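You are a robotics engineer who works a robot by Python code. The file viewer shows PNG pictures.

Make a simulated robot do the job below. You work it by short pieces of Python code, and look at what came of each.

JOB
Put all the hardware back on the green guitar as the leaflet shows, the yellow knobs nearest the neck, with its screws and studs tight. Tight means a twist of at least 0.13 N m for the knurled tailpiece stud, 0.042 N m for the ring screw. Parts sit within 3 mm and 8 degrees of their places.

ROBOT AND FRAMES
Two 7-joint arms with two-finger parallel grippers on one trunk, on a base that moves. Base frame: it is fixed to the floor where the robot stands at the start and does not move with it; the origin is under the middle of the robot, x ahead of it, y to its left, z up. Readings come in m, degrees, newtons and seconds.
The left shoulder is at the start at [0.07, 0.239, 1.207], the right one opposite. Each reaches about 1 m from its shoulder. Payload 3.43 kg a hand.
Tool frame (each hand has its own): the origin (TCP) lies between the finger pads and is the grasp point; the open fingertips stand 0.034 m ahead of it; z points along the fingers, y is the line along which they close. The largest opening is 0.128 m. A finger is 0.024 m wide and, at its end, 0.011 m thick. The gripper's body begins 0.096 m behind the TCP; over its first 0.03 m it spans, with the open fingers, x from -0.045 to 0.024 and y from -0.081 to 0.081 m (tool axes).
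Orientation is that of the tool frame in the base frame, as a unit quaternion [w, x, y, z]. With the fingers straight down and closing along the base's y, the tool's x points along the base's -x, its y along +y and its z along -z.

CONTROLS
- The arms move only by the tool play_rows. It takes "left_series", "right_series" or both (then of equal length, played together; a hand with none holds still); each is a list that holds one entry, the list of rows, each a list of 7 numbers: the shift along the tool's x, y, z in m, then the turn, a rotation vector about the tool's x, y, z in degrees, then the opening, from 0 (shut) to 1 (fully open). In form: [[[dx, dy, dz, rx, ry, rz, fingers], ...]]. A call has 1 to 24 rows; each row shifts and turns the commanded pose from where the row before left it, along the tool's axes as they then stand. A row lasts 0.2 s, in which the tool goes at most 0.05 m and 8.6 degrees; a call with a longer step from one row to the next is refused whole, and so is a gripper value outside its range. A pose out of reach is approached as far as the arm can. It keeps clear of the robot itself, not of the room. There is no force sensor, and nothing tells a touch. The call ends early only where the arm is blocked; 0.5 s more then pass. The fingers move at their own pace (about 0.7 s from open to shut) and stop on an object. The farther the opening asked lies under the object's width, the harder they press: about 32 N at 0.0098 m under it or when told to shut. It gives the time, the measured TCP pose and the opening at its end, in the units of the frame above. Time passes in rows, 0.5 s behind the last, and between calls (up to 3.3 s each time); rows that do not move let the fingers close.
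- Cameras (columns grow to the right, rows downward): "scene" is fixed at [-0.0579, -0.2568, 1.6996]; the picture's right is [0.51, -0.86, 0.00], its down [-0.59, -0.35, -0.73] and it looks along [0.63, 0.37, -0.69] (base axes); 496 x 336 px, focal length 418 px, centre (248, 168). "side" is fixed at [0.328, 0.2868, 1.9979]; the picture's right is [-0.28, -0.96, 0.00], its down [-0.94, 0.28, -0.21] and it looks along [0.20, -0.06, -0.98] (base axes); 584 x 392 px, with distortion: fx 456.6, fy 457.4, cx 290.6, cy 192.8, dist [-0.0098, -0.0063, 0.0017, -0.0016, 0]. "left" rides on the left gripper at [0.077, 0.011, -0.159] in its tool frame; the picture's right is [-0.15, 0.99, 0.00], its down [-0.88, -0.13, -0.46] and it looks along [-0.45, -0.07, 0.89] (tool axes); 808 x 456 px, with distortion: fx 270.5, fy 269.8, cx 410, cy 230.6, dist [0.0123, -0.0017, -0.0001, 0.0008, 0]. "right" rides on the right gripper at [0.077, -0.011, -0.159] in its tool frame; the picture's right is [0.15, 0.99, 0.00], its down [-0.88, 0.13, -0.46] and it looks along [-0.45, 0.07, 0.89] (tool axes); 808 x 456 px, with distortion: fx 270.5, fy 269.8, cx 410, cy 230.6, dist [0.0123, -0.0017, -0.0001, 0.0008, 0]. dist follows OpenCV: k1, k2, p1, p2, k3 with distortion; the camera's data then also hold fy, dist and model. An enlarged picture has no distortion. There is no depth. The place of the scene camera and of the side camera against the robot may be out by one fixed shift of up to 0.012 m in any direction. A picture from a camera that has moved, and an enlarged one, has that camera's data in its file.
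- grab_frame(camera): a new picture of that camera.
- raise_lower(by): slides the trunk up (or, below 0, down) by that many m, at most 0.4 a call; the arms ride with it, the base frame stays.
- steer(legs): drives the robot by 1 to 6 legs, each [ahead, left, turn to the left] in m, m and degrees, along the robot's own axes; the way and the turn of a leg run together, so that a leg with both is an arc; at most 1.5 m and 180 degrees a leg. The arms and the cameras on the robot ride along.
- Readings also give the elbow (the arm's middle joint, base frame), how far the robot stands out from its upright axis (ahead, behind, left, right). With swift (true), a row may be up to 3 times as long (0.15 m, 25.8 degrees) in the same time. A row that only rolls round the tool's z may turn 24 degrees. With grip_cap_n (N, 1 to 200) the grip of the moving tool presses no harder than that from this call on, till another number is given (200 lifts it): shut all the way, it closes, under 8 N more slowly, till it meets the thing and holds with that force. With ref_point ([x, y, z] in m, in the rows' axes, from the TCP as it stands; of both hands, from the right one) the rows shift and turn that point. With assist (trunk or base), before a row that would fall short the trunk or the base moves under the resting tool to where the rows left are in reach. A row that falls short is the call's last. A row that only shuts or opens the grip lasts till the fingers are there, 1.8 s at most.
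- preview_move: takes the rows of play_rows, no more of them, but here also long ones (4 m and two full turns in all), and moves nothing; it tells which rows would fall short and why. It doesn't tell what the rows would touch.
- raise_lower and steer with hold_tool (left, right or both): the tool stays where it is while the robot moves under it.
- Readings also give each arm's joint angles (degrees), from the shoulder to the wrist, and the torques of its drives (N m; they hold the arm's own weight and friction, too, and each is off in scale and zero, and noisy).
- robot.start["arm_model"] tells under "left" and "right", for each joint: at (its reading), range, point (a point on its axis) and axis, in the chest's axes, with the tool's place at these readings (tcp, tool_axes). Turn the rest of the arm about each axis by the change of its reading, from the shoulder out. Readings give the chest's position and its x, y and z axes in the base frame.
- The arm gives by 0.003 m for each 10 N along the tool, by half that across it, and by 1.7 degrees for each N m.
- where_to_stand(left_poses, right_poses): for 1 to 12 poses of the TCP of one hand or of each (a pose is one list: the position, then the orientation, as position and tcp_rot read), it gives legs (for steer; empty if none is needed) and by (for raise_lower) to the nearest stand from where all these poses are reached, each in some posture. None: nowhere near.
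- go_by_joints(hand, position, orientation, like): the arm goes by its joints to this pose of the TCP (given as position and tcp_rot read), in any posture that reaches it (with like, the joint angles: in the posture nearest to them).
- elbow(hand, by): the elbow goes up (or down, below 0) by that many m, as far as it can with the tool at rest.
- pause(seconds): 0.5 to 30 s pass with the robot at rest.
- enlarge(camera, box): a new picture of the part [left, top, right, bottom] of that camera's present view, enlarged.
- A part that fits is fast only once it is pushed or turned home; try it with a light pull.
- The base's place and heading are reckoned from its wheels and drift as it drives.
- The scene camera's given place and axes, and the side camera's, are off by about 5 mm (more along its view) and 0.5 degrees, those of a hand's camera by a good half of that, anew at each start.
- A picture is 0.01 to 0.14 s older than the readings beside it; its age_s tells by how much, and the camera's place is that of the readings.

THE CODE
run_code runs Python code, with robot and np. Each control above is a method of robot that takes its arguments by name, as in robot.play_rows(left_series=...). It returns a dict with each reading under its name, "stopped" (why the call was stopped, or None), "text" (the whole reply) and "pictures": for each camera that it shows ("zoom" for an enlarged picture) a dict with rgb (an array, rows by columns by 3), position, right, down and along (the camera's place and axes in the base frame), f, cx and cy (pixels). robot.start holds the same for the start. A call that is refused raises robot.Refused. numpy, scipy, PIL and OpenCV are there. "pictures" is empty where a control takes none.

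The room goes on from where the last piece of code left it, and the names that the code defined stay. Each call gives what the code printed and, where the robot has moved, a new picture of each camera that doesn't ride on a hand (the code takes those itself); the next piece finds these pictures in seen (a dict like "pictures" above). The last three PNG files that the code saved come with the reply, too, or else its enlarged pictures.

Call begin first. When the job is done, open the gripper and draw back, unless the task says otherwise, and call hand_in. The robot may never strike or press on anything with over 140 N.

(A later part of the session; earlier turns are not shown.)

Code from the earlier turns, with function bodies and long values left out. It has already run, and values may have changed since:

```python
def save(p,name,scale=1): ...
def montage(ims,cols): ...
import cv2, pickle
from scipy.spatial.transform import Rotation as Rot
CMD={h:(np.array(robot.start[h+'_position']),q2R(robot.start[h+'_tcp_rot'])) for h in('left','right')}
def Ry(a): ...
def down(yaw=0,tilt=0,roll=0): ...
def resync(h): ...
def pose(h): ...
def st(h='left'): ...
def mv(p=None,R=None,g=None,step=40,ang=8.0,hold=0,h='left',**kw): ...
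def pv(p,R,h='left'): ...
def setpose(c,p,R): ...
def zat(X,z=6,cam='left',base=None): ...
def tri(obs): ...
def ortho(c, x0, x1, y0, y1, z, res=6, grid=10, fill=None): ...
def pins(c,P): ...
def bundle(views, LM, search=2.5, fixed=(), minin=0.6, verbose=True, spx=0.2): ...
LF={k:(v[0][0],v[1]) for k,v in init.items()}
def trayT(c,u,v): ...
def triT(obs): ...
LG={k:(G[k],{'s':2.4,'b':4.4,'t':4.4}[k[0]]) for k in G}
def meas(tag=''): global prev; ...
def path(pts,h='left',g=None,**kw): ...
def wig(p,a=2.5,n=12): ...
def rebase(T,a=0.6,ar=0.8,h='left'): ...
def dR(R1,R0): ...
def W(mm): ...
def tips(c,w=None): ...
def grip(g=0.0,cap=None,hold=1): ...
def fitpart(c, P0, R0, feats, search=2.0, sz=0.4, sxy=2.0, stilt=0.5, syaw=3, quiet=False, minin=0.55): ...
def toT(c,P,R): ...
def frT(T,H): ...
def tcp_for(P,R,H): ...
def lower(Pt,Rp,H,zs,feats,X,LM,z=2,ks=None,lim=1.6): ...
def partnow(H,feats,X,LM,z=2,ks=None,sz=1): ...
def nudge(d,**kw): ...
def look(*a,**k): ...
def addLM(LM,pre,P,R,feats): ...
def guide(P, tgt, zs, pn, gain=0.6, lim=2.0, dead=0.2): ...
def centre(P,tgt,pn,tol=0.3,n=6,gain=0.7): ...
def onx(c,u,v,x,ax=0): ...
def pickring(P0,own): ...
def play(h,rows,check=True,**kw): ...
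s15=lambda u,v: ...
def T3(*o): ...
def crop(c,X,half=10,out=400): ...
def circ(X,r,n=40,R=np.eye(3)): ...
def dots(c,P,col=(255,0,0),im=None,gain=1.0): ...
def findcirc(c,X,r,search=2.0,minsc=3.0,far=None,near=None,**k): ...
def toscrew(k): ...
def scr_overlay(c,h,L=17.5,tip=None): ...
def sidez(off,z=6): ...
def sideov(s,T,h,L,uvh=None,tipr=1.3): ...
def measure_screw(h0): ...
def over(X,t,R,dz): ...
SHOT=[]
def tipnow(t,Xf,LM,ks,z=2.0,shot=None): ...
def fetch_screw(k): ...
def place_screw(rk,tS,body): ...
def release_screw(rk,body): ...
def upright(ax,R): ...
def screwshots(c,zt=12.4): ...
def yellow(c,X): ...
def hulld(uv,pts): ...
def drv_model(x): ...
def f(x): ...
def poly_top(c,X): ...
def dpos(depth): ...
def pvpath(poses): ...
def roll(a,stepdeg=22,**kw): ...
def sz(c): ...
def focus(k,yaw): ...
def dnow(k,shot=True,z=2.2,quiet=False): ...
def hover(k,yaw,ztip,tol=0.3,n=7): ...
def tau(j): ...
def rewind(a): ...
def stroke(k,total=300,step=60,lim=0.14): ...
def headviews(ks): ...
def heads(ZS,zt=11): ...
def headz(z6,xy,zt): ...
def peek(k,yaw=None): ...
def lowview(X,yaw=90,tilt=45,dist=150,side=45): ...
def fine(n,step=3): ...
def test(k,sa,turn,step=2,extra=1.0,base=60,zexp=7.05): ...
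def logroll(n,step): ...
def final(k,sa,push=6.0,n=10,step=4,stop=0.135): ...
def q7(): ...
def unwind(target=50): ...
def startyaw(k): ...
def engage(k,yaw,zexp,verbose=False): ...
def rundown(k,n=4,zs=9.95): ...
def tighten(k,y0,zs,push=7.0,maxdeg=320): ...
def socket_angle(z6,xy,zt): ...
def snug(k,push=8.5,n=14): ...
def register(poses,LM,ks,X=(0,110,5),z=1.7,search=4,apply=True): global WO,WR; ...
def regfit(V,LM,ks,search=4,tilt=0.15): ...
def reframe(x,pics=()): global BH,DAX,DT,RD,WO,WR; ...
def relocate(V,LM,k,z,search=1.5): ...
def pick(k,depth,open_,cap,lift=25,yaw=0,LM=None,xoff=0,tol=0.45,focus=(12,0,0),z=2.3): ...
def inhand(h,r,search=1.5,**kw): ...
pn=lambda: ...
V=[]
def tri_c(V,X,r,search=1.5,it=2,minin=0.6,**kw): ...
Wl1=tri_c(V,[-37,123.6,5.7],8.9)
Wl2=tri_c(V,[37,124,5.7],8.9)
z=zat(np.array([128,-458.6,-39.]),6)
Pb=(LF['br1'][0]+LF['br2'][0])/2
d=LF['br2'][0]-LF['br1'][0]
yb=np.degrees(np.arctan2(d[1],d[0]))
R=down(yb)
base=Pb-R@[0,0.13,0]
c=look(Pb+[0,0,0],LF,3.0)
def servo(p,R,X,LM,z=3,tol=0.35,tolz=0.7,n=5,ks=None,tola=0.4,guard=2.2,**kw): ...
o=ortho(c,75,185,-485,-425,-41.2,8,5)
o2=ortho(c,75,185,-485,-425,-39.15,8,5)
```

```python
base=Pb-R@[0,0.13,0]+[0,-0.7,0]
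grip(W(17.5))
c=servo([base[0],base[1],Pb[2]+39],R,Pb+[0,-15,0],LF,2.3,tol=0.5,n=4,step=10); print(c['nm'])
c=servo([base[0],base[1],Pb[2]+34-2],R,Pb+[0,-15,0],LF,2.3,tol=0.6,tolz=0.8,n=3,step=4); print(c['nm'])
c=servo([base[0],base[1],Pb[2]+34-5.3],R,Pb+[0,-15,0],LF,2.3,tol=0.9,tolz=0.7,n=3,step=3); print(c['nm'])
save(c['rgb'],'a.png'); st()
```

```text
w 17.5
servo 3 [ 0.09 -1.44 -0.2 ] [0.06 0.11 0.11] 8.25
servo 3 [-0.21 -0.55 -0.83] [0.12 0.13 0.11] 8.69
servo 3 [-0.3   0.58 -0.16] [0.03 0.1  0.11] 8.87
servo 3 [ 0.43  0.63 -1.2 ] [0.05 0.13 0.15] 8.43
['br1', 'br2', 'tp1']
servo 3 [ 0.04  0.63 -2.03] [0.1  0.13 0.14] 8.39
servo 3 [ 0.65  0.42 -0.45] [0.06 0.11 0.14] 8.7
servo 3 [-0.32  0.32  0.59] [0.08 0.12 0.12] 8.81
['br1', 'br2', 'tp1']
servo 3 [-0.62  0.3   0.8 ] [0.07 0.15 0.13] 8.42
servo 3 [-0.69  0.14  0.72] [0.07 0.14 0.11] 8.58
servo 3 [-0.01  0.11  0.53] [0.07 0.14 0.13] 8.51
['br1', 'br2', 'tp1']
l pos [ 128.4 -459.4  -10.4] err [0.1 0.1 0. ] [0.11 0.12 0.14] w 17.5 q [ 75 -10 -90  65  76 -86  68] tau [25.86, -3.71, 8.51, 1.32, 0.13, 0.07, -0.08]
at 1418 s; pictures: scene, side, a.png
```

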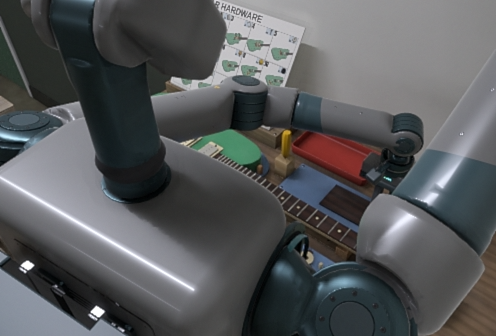

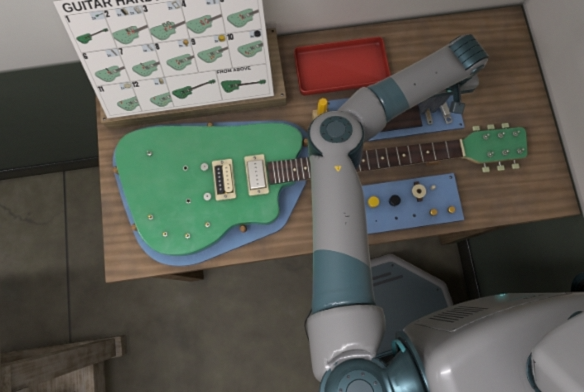

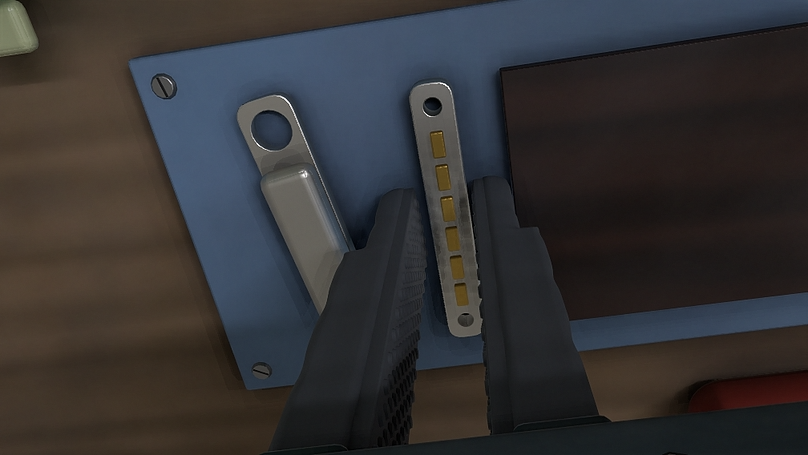

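```python
FB=[([-37,0,0],2.72),([37,0,0],2.72)]
Rb=Rot.from_euler('z',yb,degrees=True).as_matrix()
HB=toT(c,Pb,Rb); print(HB[0])
grip(0,30)
c=look(Pb+[0,-15,0],LF,2.3,['tp1','tp2'])
nudge([0,0,14],step=3); nudge([0,0,30],step=12)
LF.pop('br1'); LF.pop('br2')
def inpart(H,feats,z=4,**k):
    p,R=pose('left'); c=zat(p+R@H[0],z); P,R_=fitpart(c,*frT(c['T'],H),feats,**k); return c,toT(c,P,R_)
c,HB=inpart(HB,FB,sz=0.2); print(HB[0],Rot.from_matrix(down(0)@HB[1]).as_euler('xyz',degrees=True))
P,R_=frT(c['T'],HB)
im=c['rgb'].copy()
for X,r in FB:
    for u in pins(c,circ(P+R_@np.array(X,float),r,24,R_)): cv2.circle(im,(int(round(u[0])),int(round(u[1]))),0,(255,0,0),-1)
save(im,'a.png'); st()
```

```text
[-0.0867  0.6889 29.2354]
w 12.1
loc ['tp1'] d [ 0.27  0.49 -0.08  0.   -0.   -0.  ] res 0.02
part n 2 d [ 0.14 -0.52  0.04  0.   -0.3   0.07] res 0.02
[-0.2229  0.1711 29.1978] [-0.0663 -0.44   -0.061 ]
l pos [ 128.  -460.7   33.6] err [-0.3 -1.3  0. ] [0.1  0.24 0.14] w 12.1 q [ 78  -9 -89  68  78 -89  69] tau [27.36, -2.83, 9.21, 1.16, 0.15, -0.02, -0.07]
at 1422 s; pictures: scene, side, a.png
```

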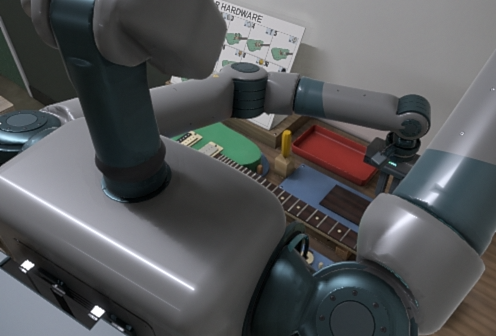

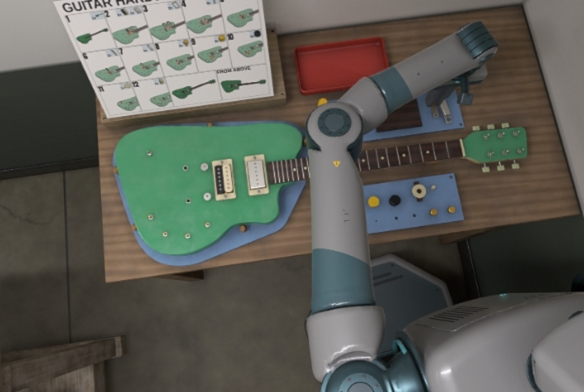

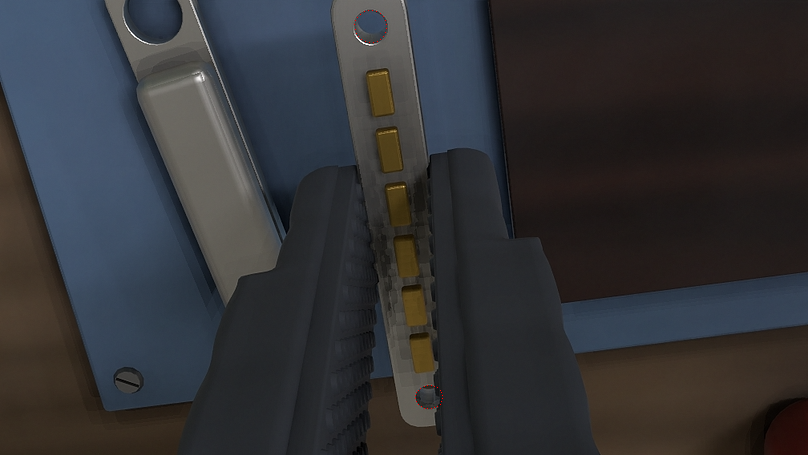

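```python
mv([120,-450,190],down(0),step=30); mv([20,-200,190],down(0)); mv([0,100,140],down(0))
Pt=(Wl1+Wl2)/2; Pt[2]=13.8; d=Wl2-Wl1; Rt_=Rot.from_euler('z',np.degrees(np.arctan2(d[1],d[0])),degrees=True).as_matrix(); print(Pt)
p,R=tcp_for(Pt+[0,0,30],Rt_,HB); mv(p+[0,0,25],R,hold=1)
c=servo(p,R,Pt+[-10,0,0],LG,2.0,tol=0.7,n=3,step=15); print(c['nm'])
c2,HB=inpart(HB,FB,3.5,sz=0.2); print(HB[0])
p,R=tcp_for(Pt+[0,0,13.5],Rt_,HB)
c=servo(p,R,Pt+[-10,0,0],LG,2.0,tol=0.35,n=5,step=6); print(c['nm'])
save(c['rgb'],'a.png'); st()
```

```text
[  0.2429 123.5468  13.8   ]
servo 11 [-0.2   0.69  0.98] [ 0.1   0.09 -0.18] 10.08
servo 11 [-0.22 -0.18  0.59] [ 0.13  0.13 -0.18] 9.96
['t1', 't2', 'pm0', 'pm2', 'pm5', 'z1', 'z2', 'z3', 'z4', 'z5', 's3']
part n 2 d [-0.   -0.04 -0.01  0.    0.08  0.01] res 0.01
[-0.22    0.1271 29.2077]
servo 11 [ 0.27 -1.09  0.83] [ 0.04  0.24 -0.2 ] 9.93
servo 11 [ 0.49 -0.88  0.4 ] [ 0.04  0.22 -0.2 ] 9.91
servo 11 [ 0.51 -0.64  0.16] [ 0.04  0.22 -0.18] 9.99
servo 11 [ 0.08  0.58 -0.3 ] [ 0.06  0.27 -0.18] 10.11
servo 11 [-0.63  0.58 -0.06] [ 0.07  0.28 -0.19] 10.15
['t1', 't2', 'pm0', 'pm2', 'pm5', 'z1', 'z2', 'z3', 'z4', 'z5', 's3']
l pos [ -0.1 123.8  56.9] err [-0.3  0.5  0.4] [ 0.12  0.23 -0.19] w 12.1 q [ 74  64 -82 107  82 -87  33] tau [19.22, 5.87, 10.15, 1.07, 0.16, -0.02, -0.04]
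at 1434 s; pictures: scene, side, a.png
```

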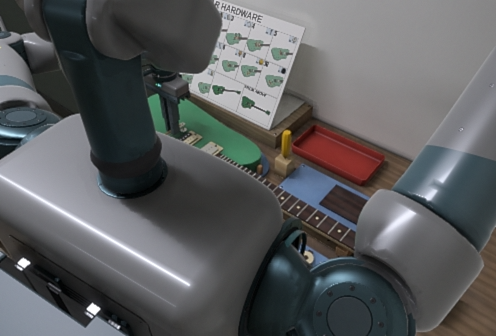

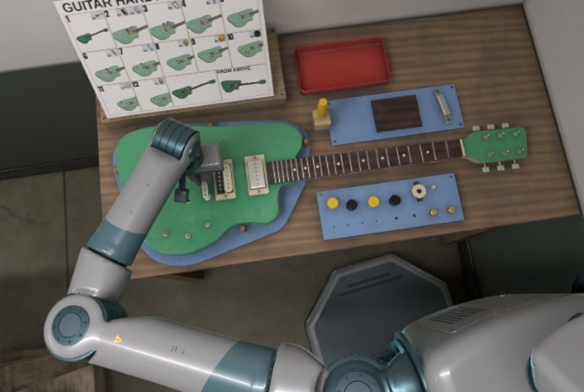

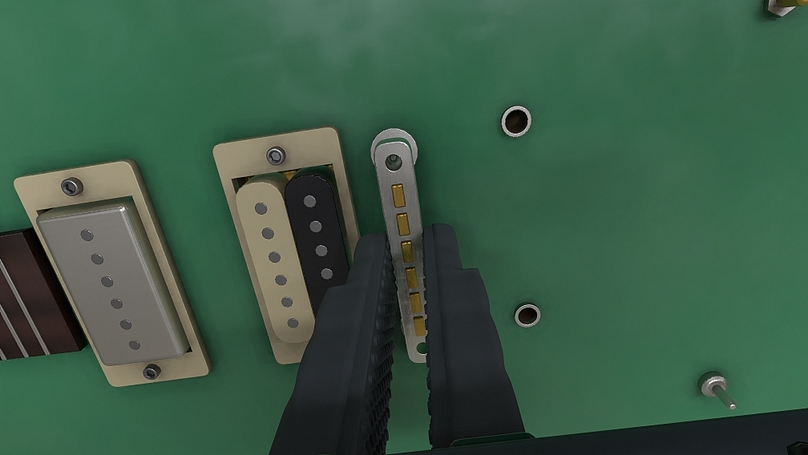

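```python
SHOT.clear()
pn=lambda: tipnow(HB[0],Pt+[-10,0,0],LG,None,2.0,shot=(HB[0]+HB[1]@[-37,0,-3],14))
c,P=pn()
c,P=centre(P,Pt,pn,tol=0.45,n=3,gain=0.6)
c,P=guide(P,Pt,[25,23,21,19,17,15],pn,lim=1.6)
save(montage(SHOT,4),'a.png'); c2,H2=inpart(HB,FB,3.5,sz=0.2); print(H2[0])
```

```text
n 11 tip [ -0.53 124.17  27.24] cmd-true [ 0.6 -0.6  0.1] tau [19.22, 5.87, 10.15, 1.07, 0.16, -0.02, -0.04]
n 11 tip [  0.13 123.9   27.09] cmd-true [ 0.4 -0.7  0.2] tau [18.39, 5.13, 9.8, 0.59, 0.0, 0.02, -0.02]
n 11 tip [  0.32 123.02  25.35] cmd-true [ 0.3 -0.  -0.1] tau [18.41, 5.73, 9.93, 0.61, 0.07, 0.13, -0.08]
n 11 tip [ -0.05 123.31  22.54] cmd-true [0.7 0.  0.7] tau [18.51, 6.16, 9.97, 1.15, 0.03, 0.09, -0.02]
n 11 tip [ -0.08 123.77  20.95] cmd-true [ 0.9 -0.3  0.3] tau [18.41, 5.3, 9.87, 0.85, 0.04, 0.09, -0.03]
n 11 tip [  0.21 124.24  18.05] cmd-true [ 0.8 -0.9  1.2] tau [18.47, 6.23, 10.01, 1.19, 0.06, 0.11, -0.08]
n 12 tip [  0.09 123.36  16.62] cmd-true [ 0.8 -0.5  0.6] tau [18.44, 5.52, 9.86, 0.83, 0.02, 0.09, -0.03]
n 11 tip [  0.14 123.8   15.08] cmd-true [ 0.8 -0.9  0.1] tau [18.43, 5.38, 9.84, 0.87, 0.01, 0.09, -0.04]
part n 2 d [ 0.03  0.01 -0.    0.    0.02  0.04] res 0.0
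[-0.2461  0.1342 29.2103]
at 1438 s; pictures: scene, side, a.png
```

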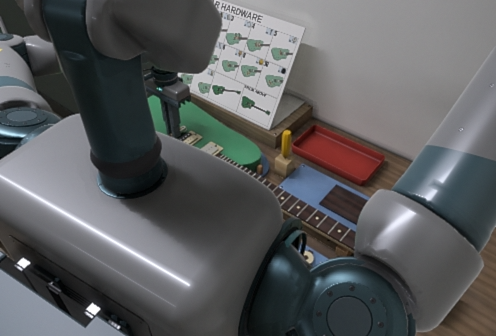

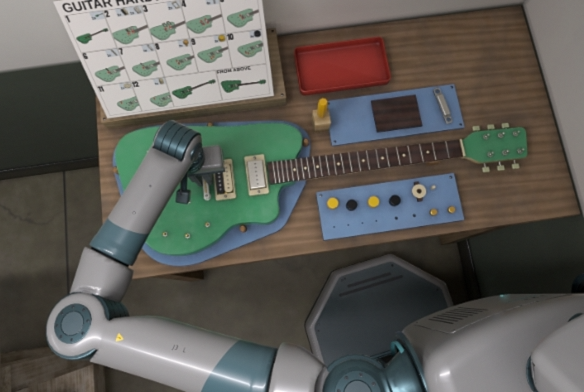

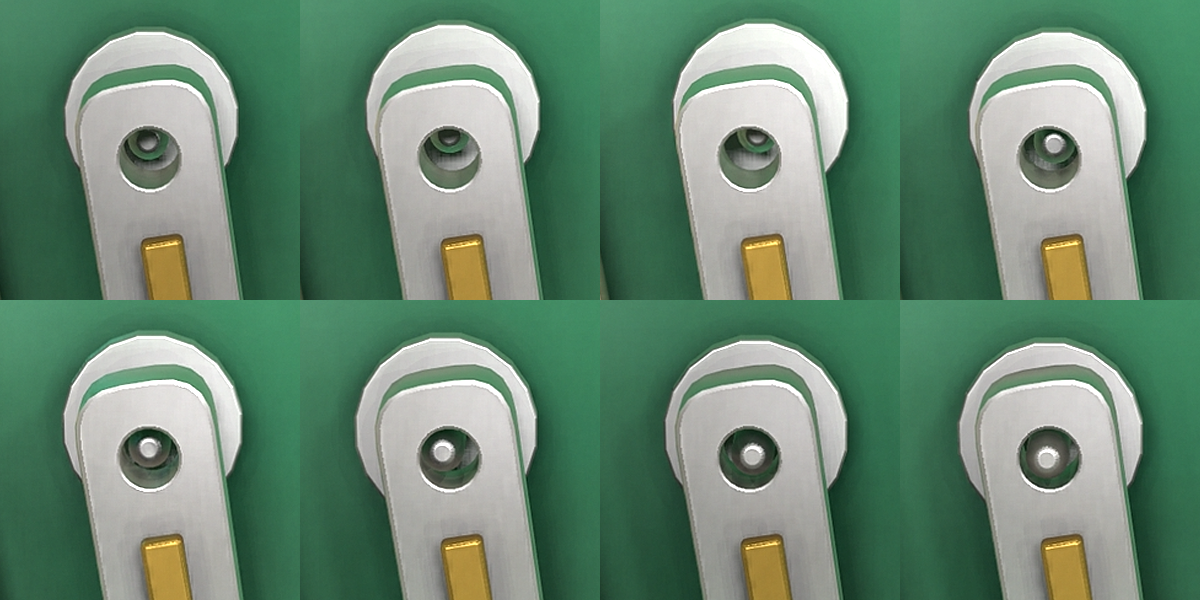

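```python
for i in range(4):
    nudge([0,0,-1.6],step=3); c,P=pn()
    if tau(2)<7.6: break
over_=P[2]-(CMD['left'][0][2]-HB[0][2]); print(over_)
nudge([0,0,over_-0.3],step=2); c,P=pn()
grip(W(19)); nudge([0,0,12],step=4); nudge([0,0,30],step=10)
V2=[]
for p,yaw,X in [([0,140,85],0,[-10,135,0]),([0,140,85],-80,[0,135,0])]:
    mv(p,down(yaw),g=W(110),hold=2); c=look(np.array(X,float),LG,2.0); V2.append(c)
a=tri_c(V2,[-37,123.6,13.8],2.72,1.2); b=tri_c(V2,[37,123.6,13.8],2.72,1.2)
save(montage([crop(c,np.array([0,124,10.]),55,600)['rgb'] for c in V2],2),'a.png')
```

```text
n 12 tip [  0.36 123.    14.26] cmd-true [ 0.7 -0.1 -0.6] tau [17.02, 6.06, 9.23, 0.46, 0.14, 0.09, -0.08]
n 12 tip [  0.37 123.1   14.09] cmd-true [ 0.8 -0.2 -2.1] tau [15.38, 5.79, 7.92, 0.34, -0.31, 0.3, -0.01]
n 12 tip [  0.36 123.08  14.02] cmd-true [ 0.8 -0.2 -3.6] tau [13.53, 4.45, 6.51, 0.33, 0.29, 0.1, -0.05]
3.6084104620383783
n 12 tip [  0.36 123.05  14.02] cmd-true [ 0.8 -0.2 -0.3] tau [17.38, 6.7, 8.67, 1.11, 0.33, -0.43, -0.07]
w 19.0
loc ['t1', 't2', 'pm0', 'pm2', 'pm5', 'z0', 'z1', 'z2', 'z3', 'z4', 'z5', 's3', 's4'] d [-0.04 -0.05 -0.4  -0.06  0.02  0.01] res 0.46
loc ['t1', 't2', 'z0', 'z1', 'z2', 'z3', 'z4', 'z5'] d [-0.17  1.11 -1.59  0.04 -0.    0.01] res 0.17
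n 2 [-37.42 123.42  13.74] r [2.82 2.82] res 0.06
n 2 [ 36.61 123.39  13.92] r [2.8  2.71] res 0.19
at 1447 s; pictures: scene, side, a.png
```

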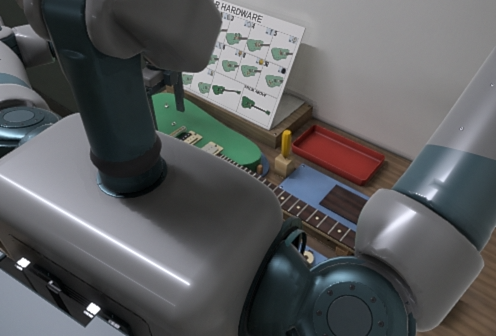

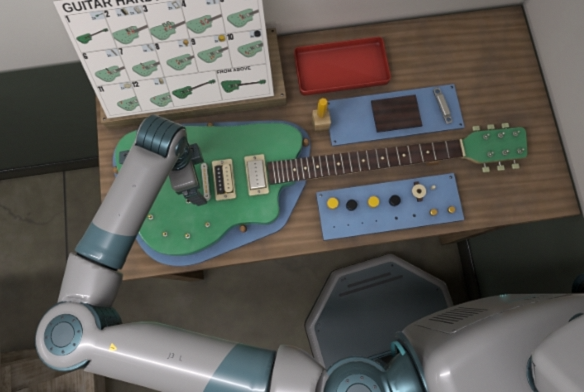

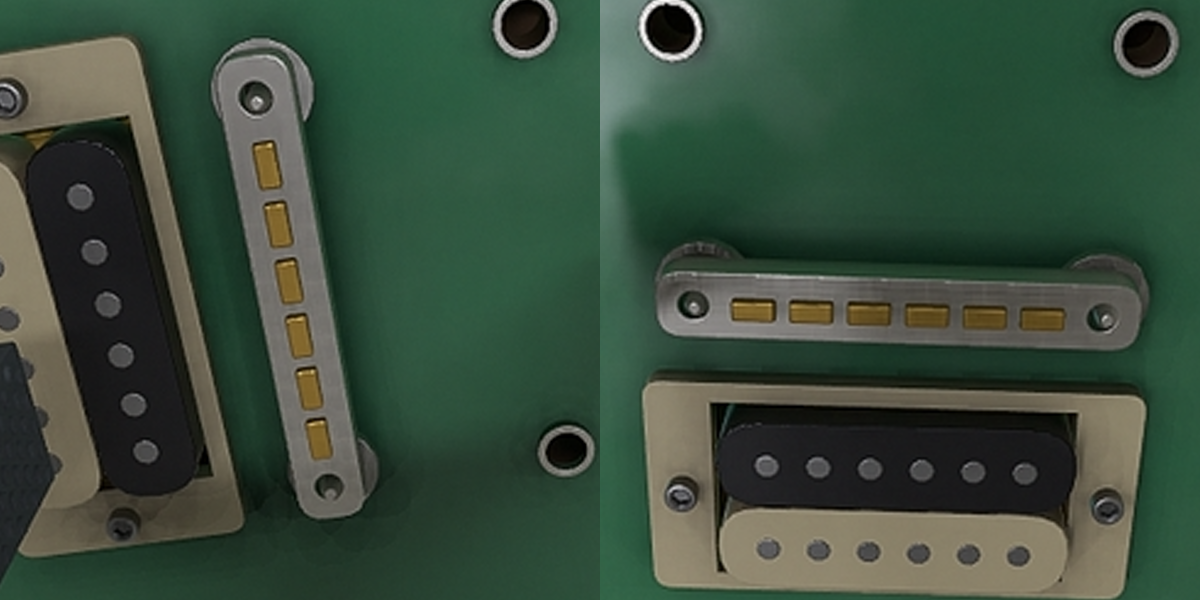

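```python
V3=[]
for p,yaw,X in [([-60,190,85],-90,[-75,195,0]),([-70,190,85],-20,[-80,195,0]),([-60,195,85],50,[-75,200,0]),([-50,200,85],110,[-70,205,0]),([50,215,90],60,[60,215,0]),([50,215,90],-10,[50,215,0]),([50,215,90],-90,[50,215,0])]:
    mv(p,down(yaw),g=W(120),hold=2); c=look(np.array(X,float),LG,1.8); V3.append(c)
save(montage([c['rgb'] for c in V3],2),'a.png')
```

```text
loc ['t1', 't2', 'z0', 'z1', 'z2', 'z3', 'z4', 'z5'] d [ 0.14  0.27 -0.61  0.01  0.01  0.03] res 0.18
loc ['t1', 't2', 'z2', 'z3', 'z4', 'z5'] d [-0.42  0.5   0.14  0.03 -0.01 -0.03] res 0.13
loc ['t1', 'z0', 'z1', 'z2', 'z3', 'z4', 'z5', 's3', 's4'] d [-1.05  0.61 -0.74  0.02  0.01 -0.01] res 0.8
loc ['t1', 't2'] d [-0.81 -0.9  -0.42 -0.01  0.01  0.01] res 0.09
loc ['t2'] d [-0.43  0.63 -0.04  0.01  0.01 -0.  ] res 0.03
loc ['t1', 't2', 'pm5', 'z0', 'z1', 'z2', 'z3', 'z4', 'z5'] d [-0.42  0.39 -0.57 -0.01  0.   -0.  ] res 0.41
loc ['t1', 't2', 'z0', 'z2', 'z4'] d [-0.52  0.78 -0.72  0.1   0.02  0.06] res 0.47
at 1462 s; pictures: scene, side, a.png
```

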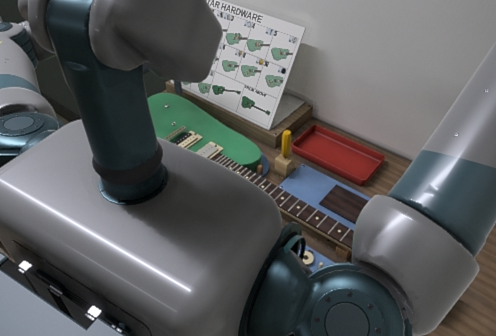

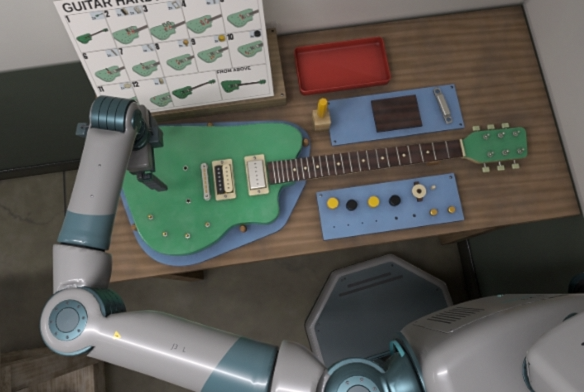

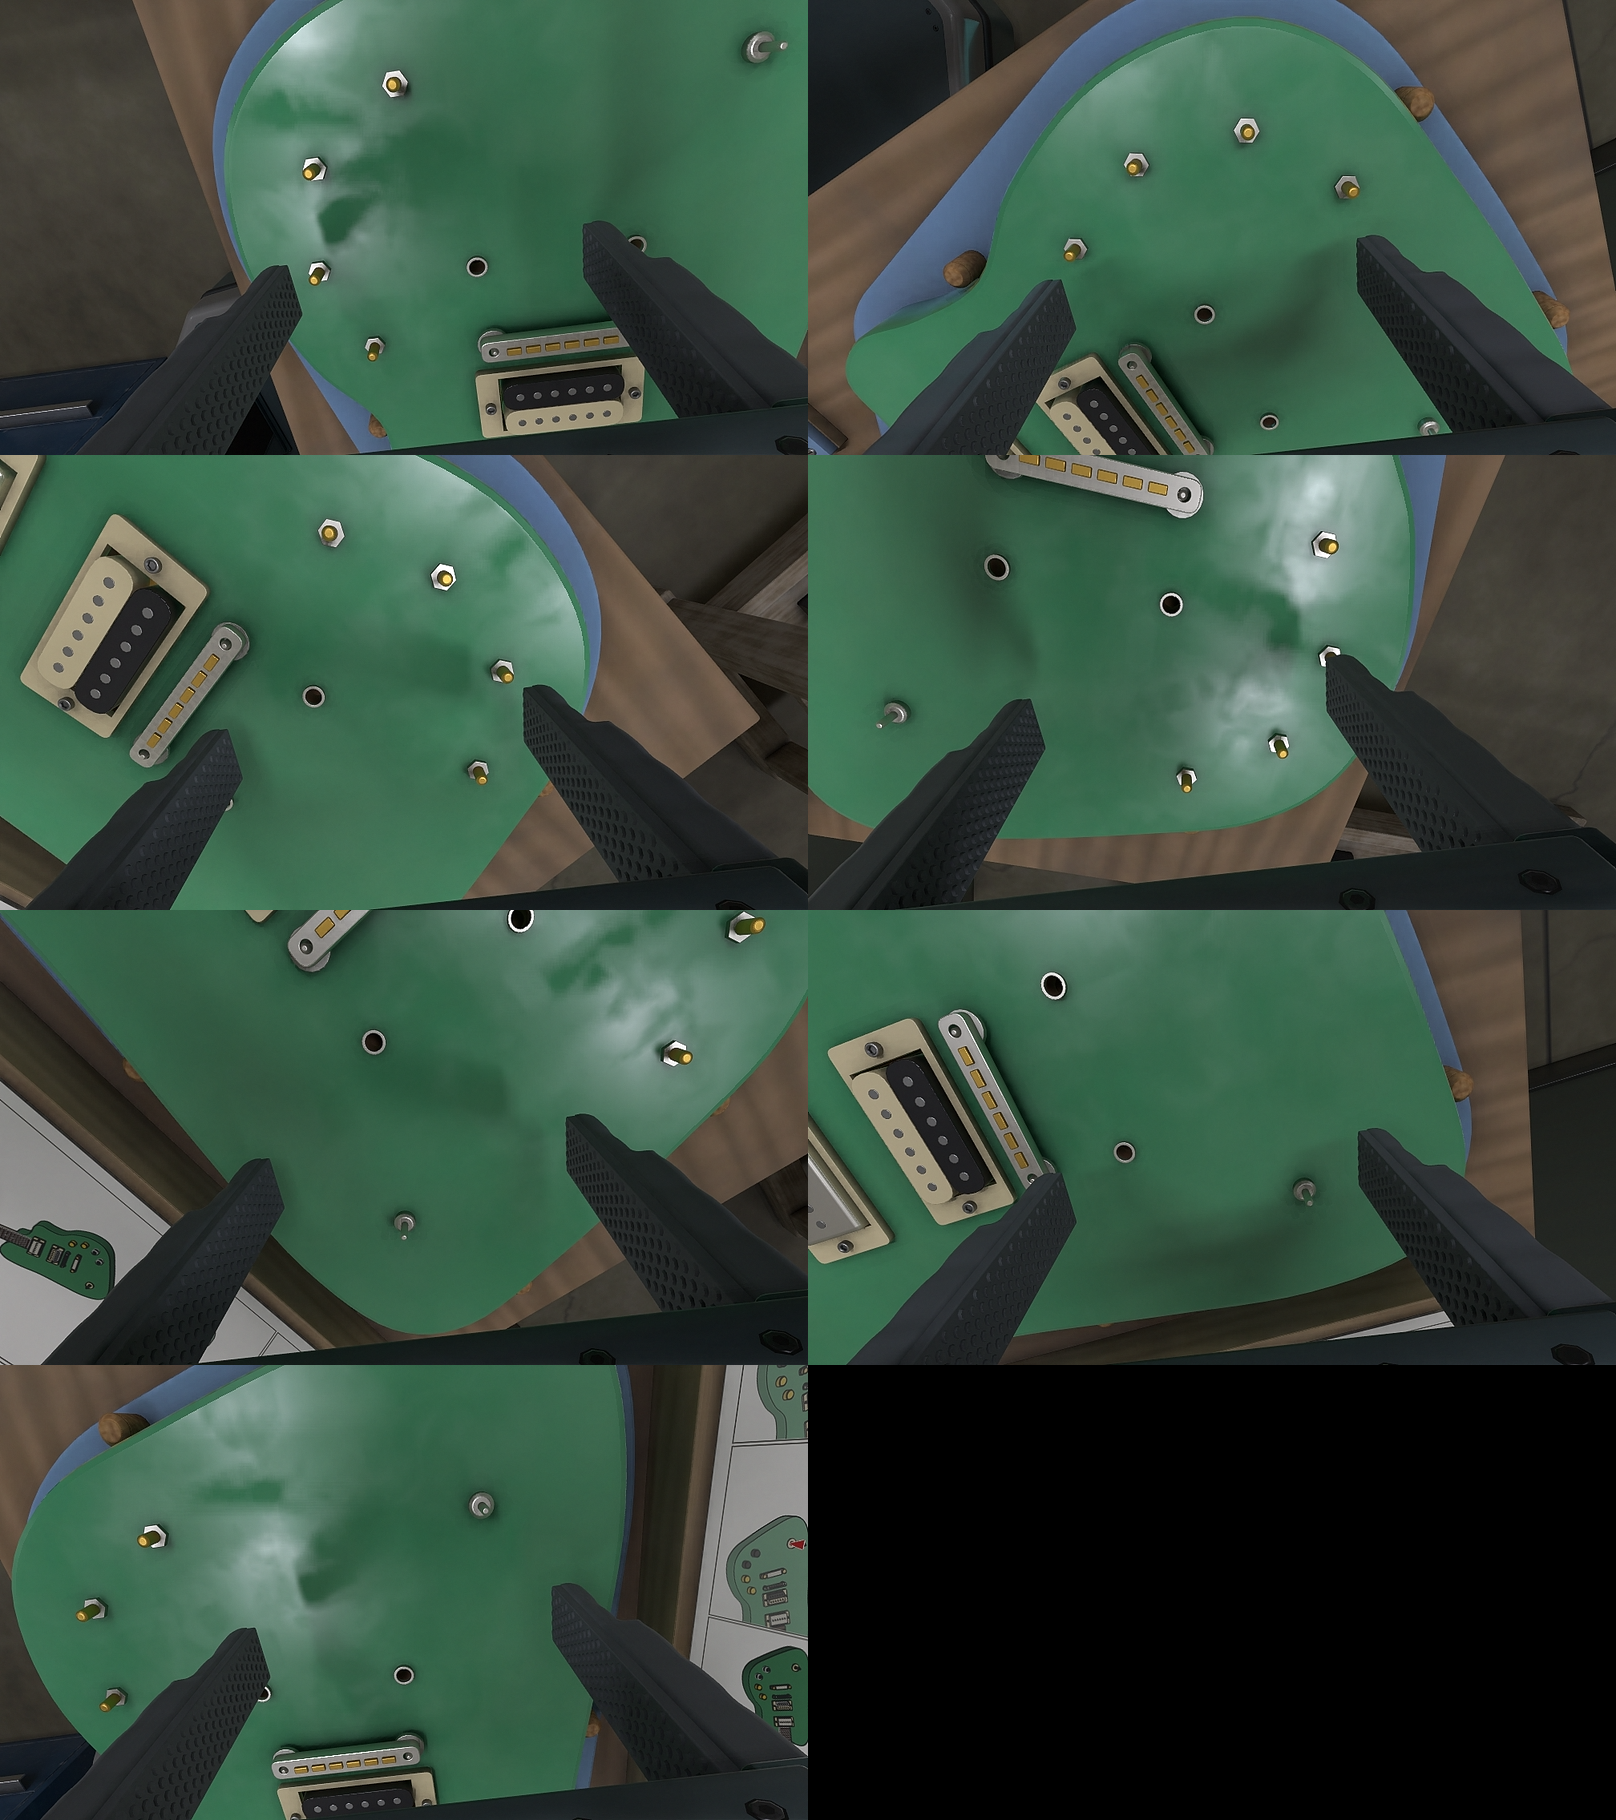

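```python
px={'k1':[(0,372,354),(1,1073-808,252),(2,329,533-455),(3,1331-808,547-455)],
    'k2':[(0,315,279),(1,1133-808,168),(2,447,579-455)],
    'k3':[(0,311,173),(1,1248-808,132),(2,509,676-455),(3,1281-808,754-455)],
    'k4':[(0,393,86),(1,1353-808,189),(2,484,779-455),(3,1187-808,788-455),(4,686,1058-910),(6,143,1540-1365)],
    'swt':[(0,785,46),(3,879-808,726-455),(4,404,1238-910),(5,1309-808,1203-910),(6,485,1510-1365)],
    'swb':[(0,762,46),(3,895-808,714-455),(4,405,1222-910),(5,1305-808,1191-910),(6,482,1505-1365)]}
E={}
for k,o in px.items():
    X,res=tri([(V3[i],u,v) for i,u,v in o]); print(k,X,res); E[k]=X
VV=V3+V2+V
for k in ['k1','k2','k3','k4']: E[k]=tri_c(VV,E[k],2.4,1.2,sign=-1)
ims=[]
for k,hh in [('k1',10),('k4',10)]:
    for i in [0,1,2,3]: ims.append(crop(V3[i],E[k]-[0,0,6],hh+2,300)['rgb'])
for i in [0,3,5,6]: ims.append(crop(V3[i],E['swb']+[0,0,5],14,300)['rgb'])
save(montage(ims,4),'a.png')
```

```text
k1 [-104.28  130.5    11.25] [0.53, 1.2, 0.49, 0.47]
k2 [-123.91  179.33   13.33] [0.38, 0.16, 0.53]
k3 [-112.86  231.37   13.37] [1.1, 0.2, 1.18, 0.57]
k4 [-68.49 262.36  13.66] [1.29, 0.43, 0.89, 0.11, 0.36, 0.31]
swt [ 89.94 254.1   20.56] [0.49, 0.29, 0.27, 0.08, 0.43]
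swb [ 90.37 254.27   4.14] [0.26, 0.26, 0.76, 0.3, 0.33]
n 9 [-104.22  130.09   14.34] r [1.84 1.87 1.8  1.69 1.81 1.81 1.75 1.82 1.67] res 0.38
n 7 [-124.21  179.12   14.3 ] r [1.78 1.8  1.75 1.94 1.81 1.82 1.73] res 0.41
n 8 [-113.2   231.05   14.5 ] r [1.7  1.79 1.8  1.75 1.77 1.87 1.75 1.78] res 0.96
n 7 [-68.24 262.19  14.62] r [1.87 1.93 1.81 1.76 1.76 1.82 1.89] res 0.65
at 1462 s; pictures: a.png
```

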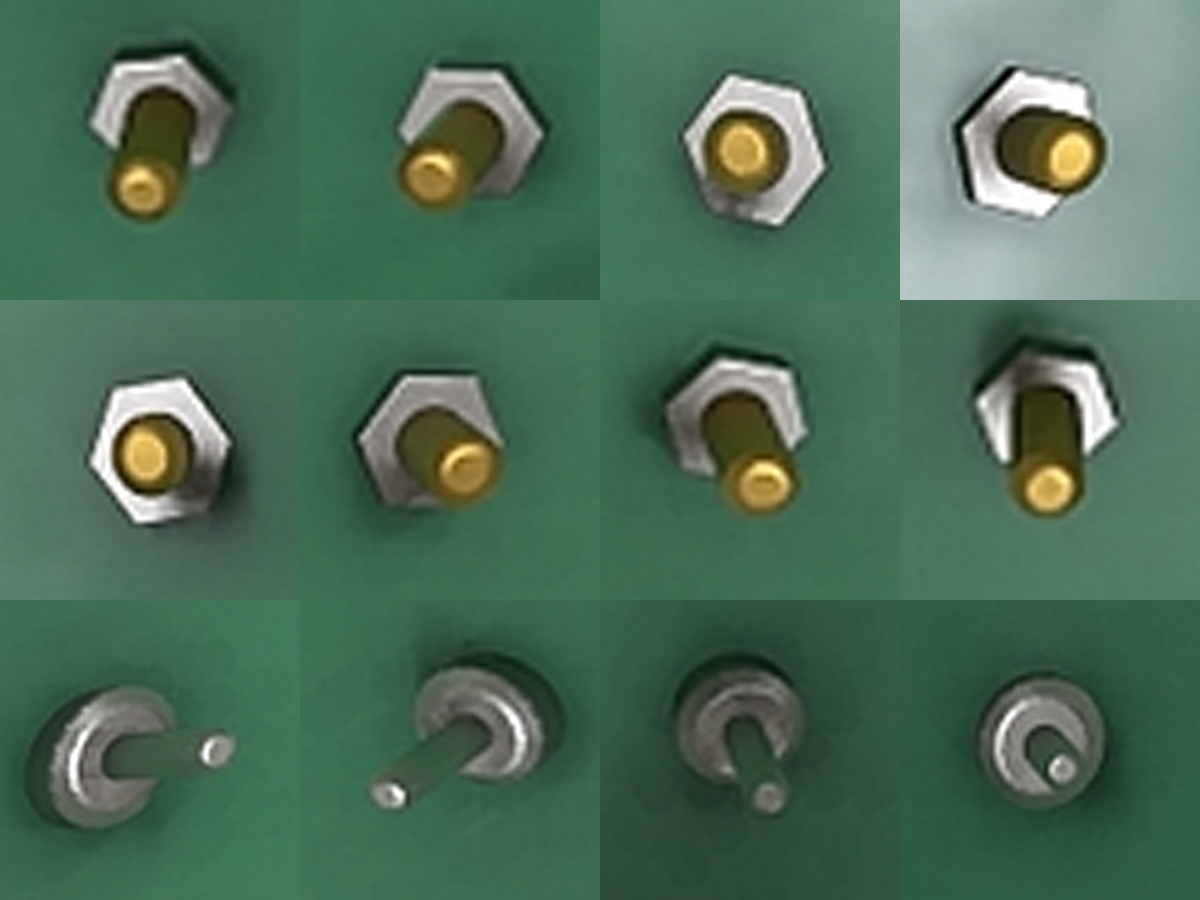

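```python
for k in ['k1','k2','k3','k4']: LG[k]=(E[k],1.8,dict(sign=-1))
LG['sw']=(tri_c(VV,E['swt'],1.3,1.0,sign=-1),1.3,dict(sign=-1))
LG['g1']=(a.copy(),2.75); LG['g2']=(b.copy(),2.75)
bundle(VV,LG,1.5,fixed=('t1','t2','s1','s2','s3','s4','d0','d1','pm0','pm2','pm5'))
mv([20,150,170],down(0),g=W(30)); mv([20,-200,190],down(0)); mv([110,-480,110],down(0),hold=1); st()
Pp=(LF['tp1'][0]+LF['tp2'][0])/2; d=LF['tp2'][0]-LF['tp1'][0]; yp=np.degrees(np.arctan2(d[1],d[0])); print(Pp,yp,np.linalg.norm(d))
R=down(yp); print(pv(Pp+[0,0,30],R))
mv(Pp+[0,0,75],R,g=W(45),hold=2)
c=look(Pp,LF,3.0); save(np.hstack([ortho(c,75,190,-535,-470,-42.2,7,5),ortho(c,75,190,-535,-470,-35,7,5)]),'a.png'); save(c['rgb'],'b.png')
```

```text
n 6 [ 90.08 254.14  19.54] r [1.27 0.61 1.23 1.38 1.13 1.33] res 1.05
z0 [25.11 89.44 12.4 ] r 2.35 n 10 res [0.1 0.1 0.1 0.1 0.1 0.1 0.1 0.1 0.1 0.1]
z1 [25.19 70.37 12.31] r 2.34 n 9 res [0.1 0.  0.1 0.3 0.1 0.1 0.1 0.1 0.2]
z2 [ 5.07 89.45 12.4 ] r 2.34 n 11 res [0.1 0.  0.1 0.1 0.1 0.1 0.1 0.1 0.1 0.1 0.1]
z3 [-4.86 70.36 12.36] r 2.35 n 10 res [0.  0.  0.1 0.1 0.  0.  0.1 0.2 0.3 0.2]
z4 [-24.97  89.48  12.44] r 2.3 n 11 res [0.  0.  0.1 0.1 0.1 0.1 0.  0.1 0.1 0.1 0. ]
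z5 [-24.89  70.4   12.45] r 2.35 n 9 res [0.1 0.  0.  0.1 0.1 0.2 0.  0.1 0.1]
k1 [-104.25  130.1    14.58] r 1.81 n 9 res [0.1 0.1 0.1 0.1 0.  0.1 0.1 0.1 0. ]
k2 [-124.27  179.16   14.44] r 1.8 n 7 res [0.1 0.1 0.2 0.1 0.1 0.1 0.1]
k3 [-113.26  231.14   14.44] r 1.78 n 8 res [0.1 0.1 0.1 0.1 0.1 0.2 0.1 0.1]
k4 [-68.22 262.17  14.57] r 1.82 n 8 res [0.1 0.2 0.1 0.  0.  0.2 0.1 0. ]
sw [ 90.12 254.12  19.89] r 1.29 n 6 res [0.1 0.1 0.1 0.3 0.2 0.1]
g1 [-37.45 123.36  13.91] r 2.77 n 11 res [0.1 0.1 0.2 0.2 0.1 0.3 0.  0.  1.2 4.6 2.5]
g2 [ 36.54 123.32  14.12] r 2.74 n 7 res [0.2 0.1 0.2 0.2 0.2 0.2 3.9]
dv [[0.09, 0.5, -0.1, -0.01, 0.02, 0.02], [-0.65, 0.67, 0.76, 0.02, 0.02, -0.01], [-1.0, 0.66, -0.68, -0.03, 0.02, -0.03], [-0.83, -0.93, -0.19, -0.01, 0.03, 0.03], [-0.37, 0.61, -0.31, 0.01, -0.02, -0.0], [-0.42, 0.3, -0.54, -0.03, 0.02, -0.0], [-0.5, 0.75, -0.55, 0.06, 0.01, 0.04], [-0.03, -0.16, -0.43, -0.04, 0.0, 0.02], [-0.2, 1.14, -1.23, 0.02, -0.0, -0.01], [-0.95, -0.32, -0.09, 0.0, 0.01, 0.02], [-0.08, -0.12, -0.91, 0.03, 0.03, 0.01], [0.56, 0.26, -0.49, 0.0, 0.01, -0.01], [-0.62, -0.29, 0.09, -0.05, -0.0, -0.03]]
l pos [ 109.3 -476.9  107.7] err [-0.7  3.1 -2.3] [-0.12  0.11  0.05] w 29.4 q [ 85 -10 -86  72  84 -92  73] tau [25.86, -0.43, 9.41, 0.83, 0.14, -0.01, -0.06]
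[ 132.9412 -502.2911  -42.1816] 8.94468761901484 81.91339091206056
every row is in reach
loc ['tp1', 'tp2'] d [-0.02  1.4   0.04  0.01 -0.   -0.  ] res 0.02
at 1472 s; pictures: scene, side, a.png, b.png
```

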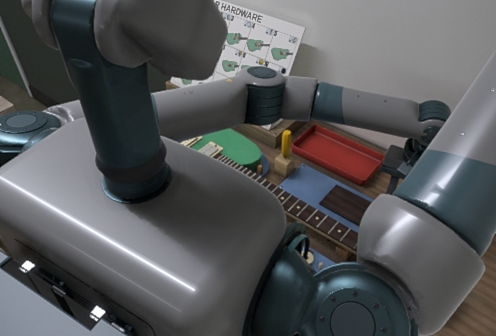

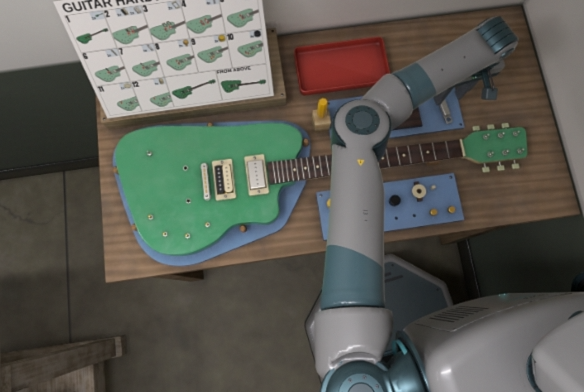

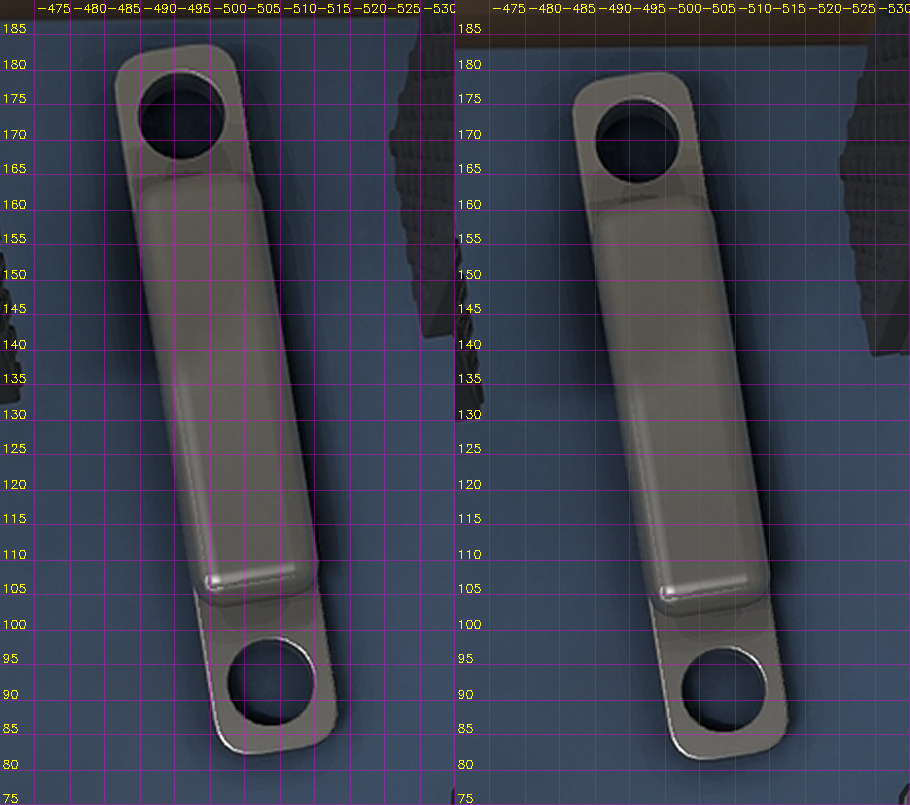

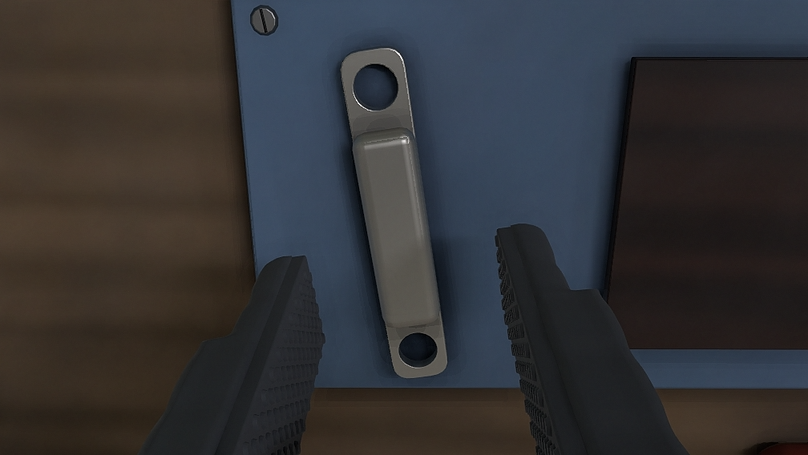

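```python
base=Pp-R@[0,0.13,0]
mv([base[0],base[1],8],R,g=W(30),hold=1,step=15)
c=servo([base[0],base[1],2],R,Pp,LF,2.8,tol=0.7,n=3,step=10); assert len(c['nm'])==2
c=servo([base[0],base[1],-10.0],R,Pp,LF,2.8,tol=0.6,tolz=0.6,n=4,step=4); assert len(c['nm'])==2
FT=[([-41,0,0],6.18),([41,0,0],6.18)]
Rp=Rot.from_euler('z',yp,degrees=True).as_matrix()
HT=toT(c,Pp,Rp); print(HT[0])
grip(0,30)
nudge([0,0,14],step=3); nudge([0,0,30],step=12)
c,HT=inpart(HT,FT,3.2,sz=0.2); print(HT[0],Rot.from_matrix(down(0)@HT[1]).as_euler('xyz',degrees=True))
P,R_=frT(c['T'],HT)
im=c['rgb'].copy()
for X,r in FT:
    for u in pins(c,circ(P+R_@np.array(X,float),r,24,R_)): cv2.circle(im,(int(round(u[0])),int(round(u[1]))),0,(255,0,0),-1)
save(im,'a.png'); st()
```

```text
servo 2 [-0.7   2.47  0.56] [ 0.18  0.01 -0.12] 8.08
servo 2 [-0.1  -0.71  0.18] [ 0.22  0.04 -0.13] 8.05
servo 2 [ 0.01 -0.57  0.13] [ 0.2   0.03 -0.12] 7.91
servo 2 [-0.46 -1.25 -0.08] [ 0.2   0.03 -0.16] 7.64
servo 2 [ 0.04  0.03 -0.52] [ 0.17  0.06 -0.13] 7.82
[ 0.0282  0.0089 31.6618]
w 17.2
part n 2 d [-0.25  0.13  0.01  0.02 -0.13 -0.04] res 0.01
[ 0.2562  0.1711 31.6478] [-0.1754 -0.155   0.0951]
l pos [ 133.  -503.6   35. ] err [ 0.  -1.2  1. ] [ 0.11  0.02 -0.18] w 17.2 q [ 80 -16 -90  59  80 -87  75] tau [26.91, -3.25, 8.55, 0.95, 0.16, -0.06, -0.07]
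at 1480 s; pictures: scene, side, a.png
```

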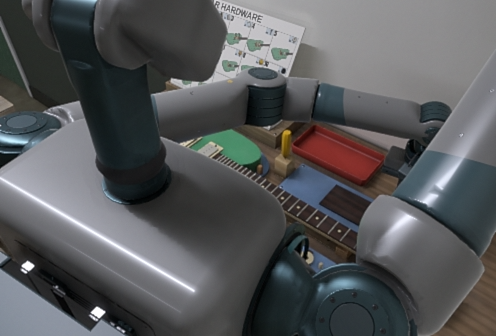

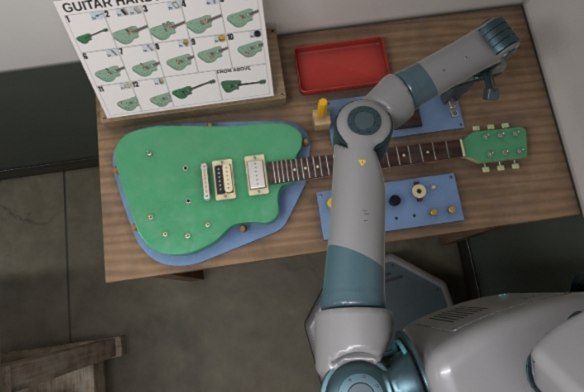

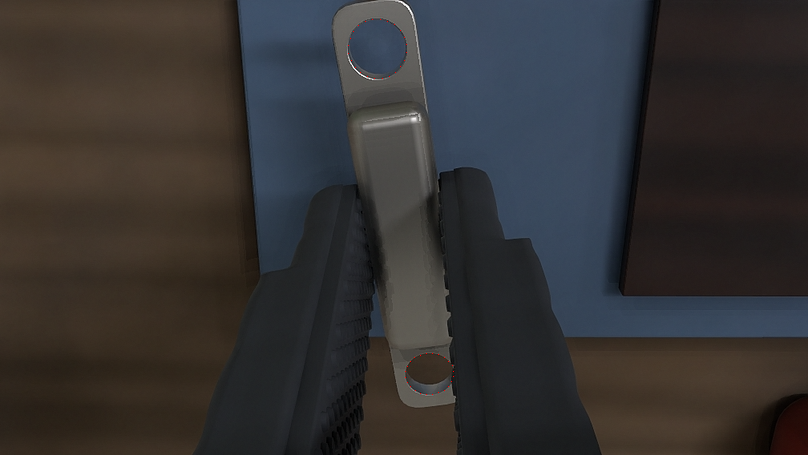

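```python
mv([115,-470,190],down(0),step=30); mv([20,-200,190],down(0)); mv([0,150,140],down(0))
T1=LG['t1'][0].copy(); T2_=LG['t2'][0].copy(); Pt=(T1+T2_)/2; Pt[2]=5; Rt_=np.eye(3); print(T1,T2_,LG['t1'])
ks=[k for k in LG if k not in('t1','t2')]
p,R=tcp_for(Pt+[0,0,25],Rt_,HT); mv(p+[0,0,25],R,hold=1)
c=servo(p,R,Pt+[-20,0,0],LG,1.8,tol=0.7,n=3,step=15,ks=ks); print(c['nm'])
c2,HT=inpart(HT,FT,3.2,sz=0.2); print(HT[0])
p,R=tcp_for(Pt+[0,0,6],Rt_,HT)
c=servo(p,R,Pt+[-20,0,0],LG,1.8,tol=0.35,n=5,step=6,ks=ks); print(c['nm'])
save(c['rgb'],'a.png'); st()
```

```text
[-41. 170.   3.] [ 41. 170.   3.] (array([-41., 170.,   3.]), 4.4)
servo 13 [-0.02  0.17 -2.67] [-0.33  0.09 -0.06] 10.12
servo 14 [-0.08 -0.06 -1.1 ] [-0.31  0.03 -0.04] 10.28
servo 14 [-0.53 -0.54  0.69] [ 0.38 -0.07 -0.07] 10.36
['pm0', 'pm2', 'pm5', 'z0', 'z1', 'z2', 'z3', 'z4', 'z5', 's3', 's4', 'k1', 'k4', 'g1']
part n 2 d [ 0.03 -0.03  0.    0.   -0.   -0.04] res 0.0
[ 0.2283  0.138  31.6472]
servo 11 [-0.29 -0.2   1.04] [ 0.3  -0.05 -0.07] 10.14
servo 11 [-0.27  0.27  0.41] [ 0.3  -0.04 -0.07] 10.05
servo 11 [-0.21  0.15  0.33] [ 0.32 -0.04 -0.08] 10.13
['pm2', 'pm5', 'z0', 'z1', 'z2', 'z3', 'z4', 'z5', 's3', 'k4', 'g1']
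l pos [  0.7 169.4  43. ] err [ 0.4 -0.4  0.4] [ 0.4  -0.11 -0.01] w 17.2 q [ 70  66 -78 102  80 -86  26] tau [18.58, 7.06, 10.13, 1.13, 0.08, 0.01, -0.05]
at 1493 s; pictures: scene, side, a.png
```

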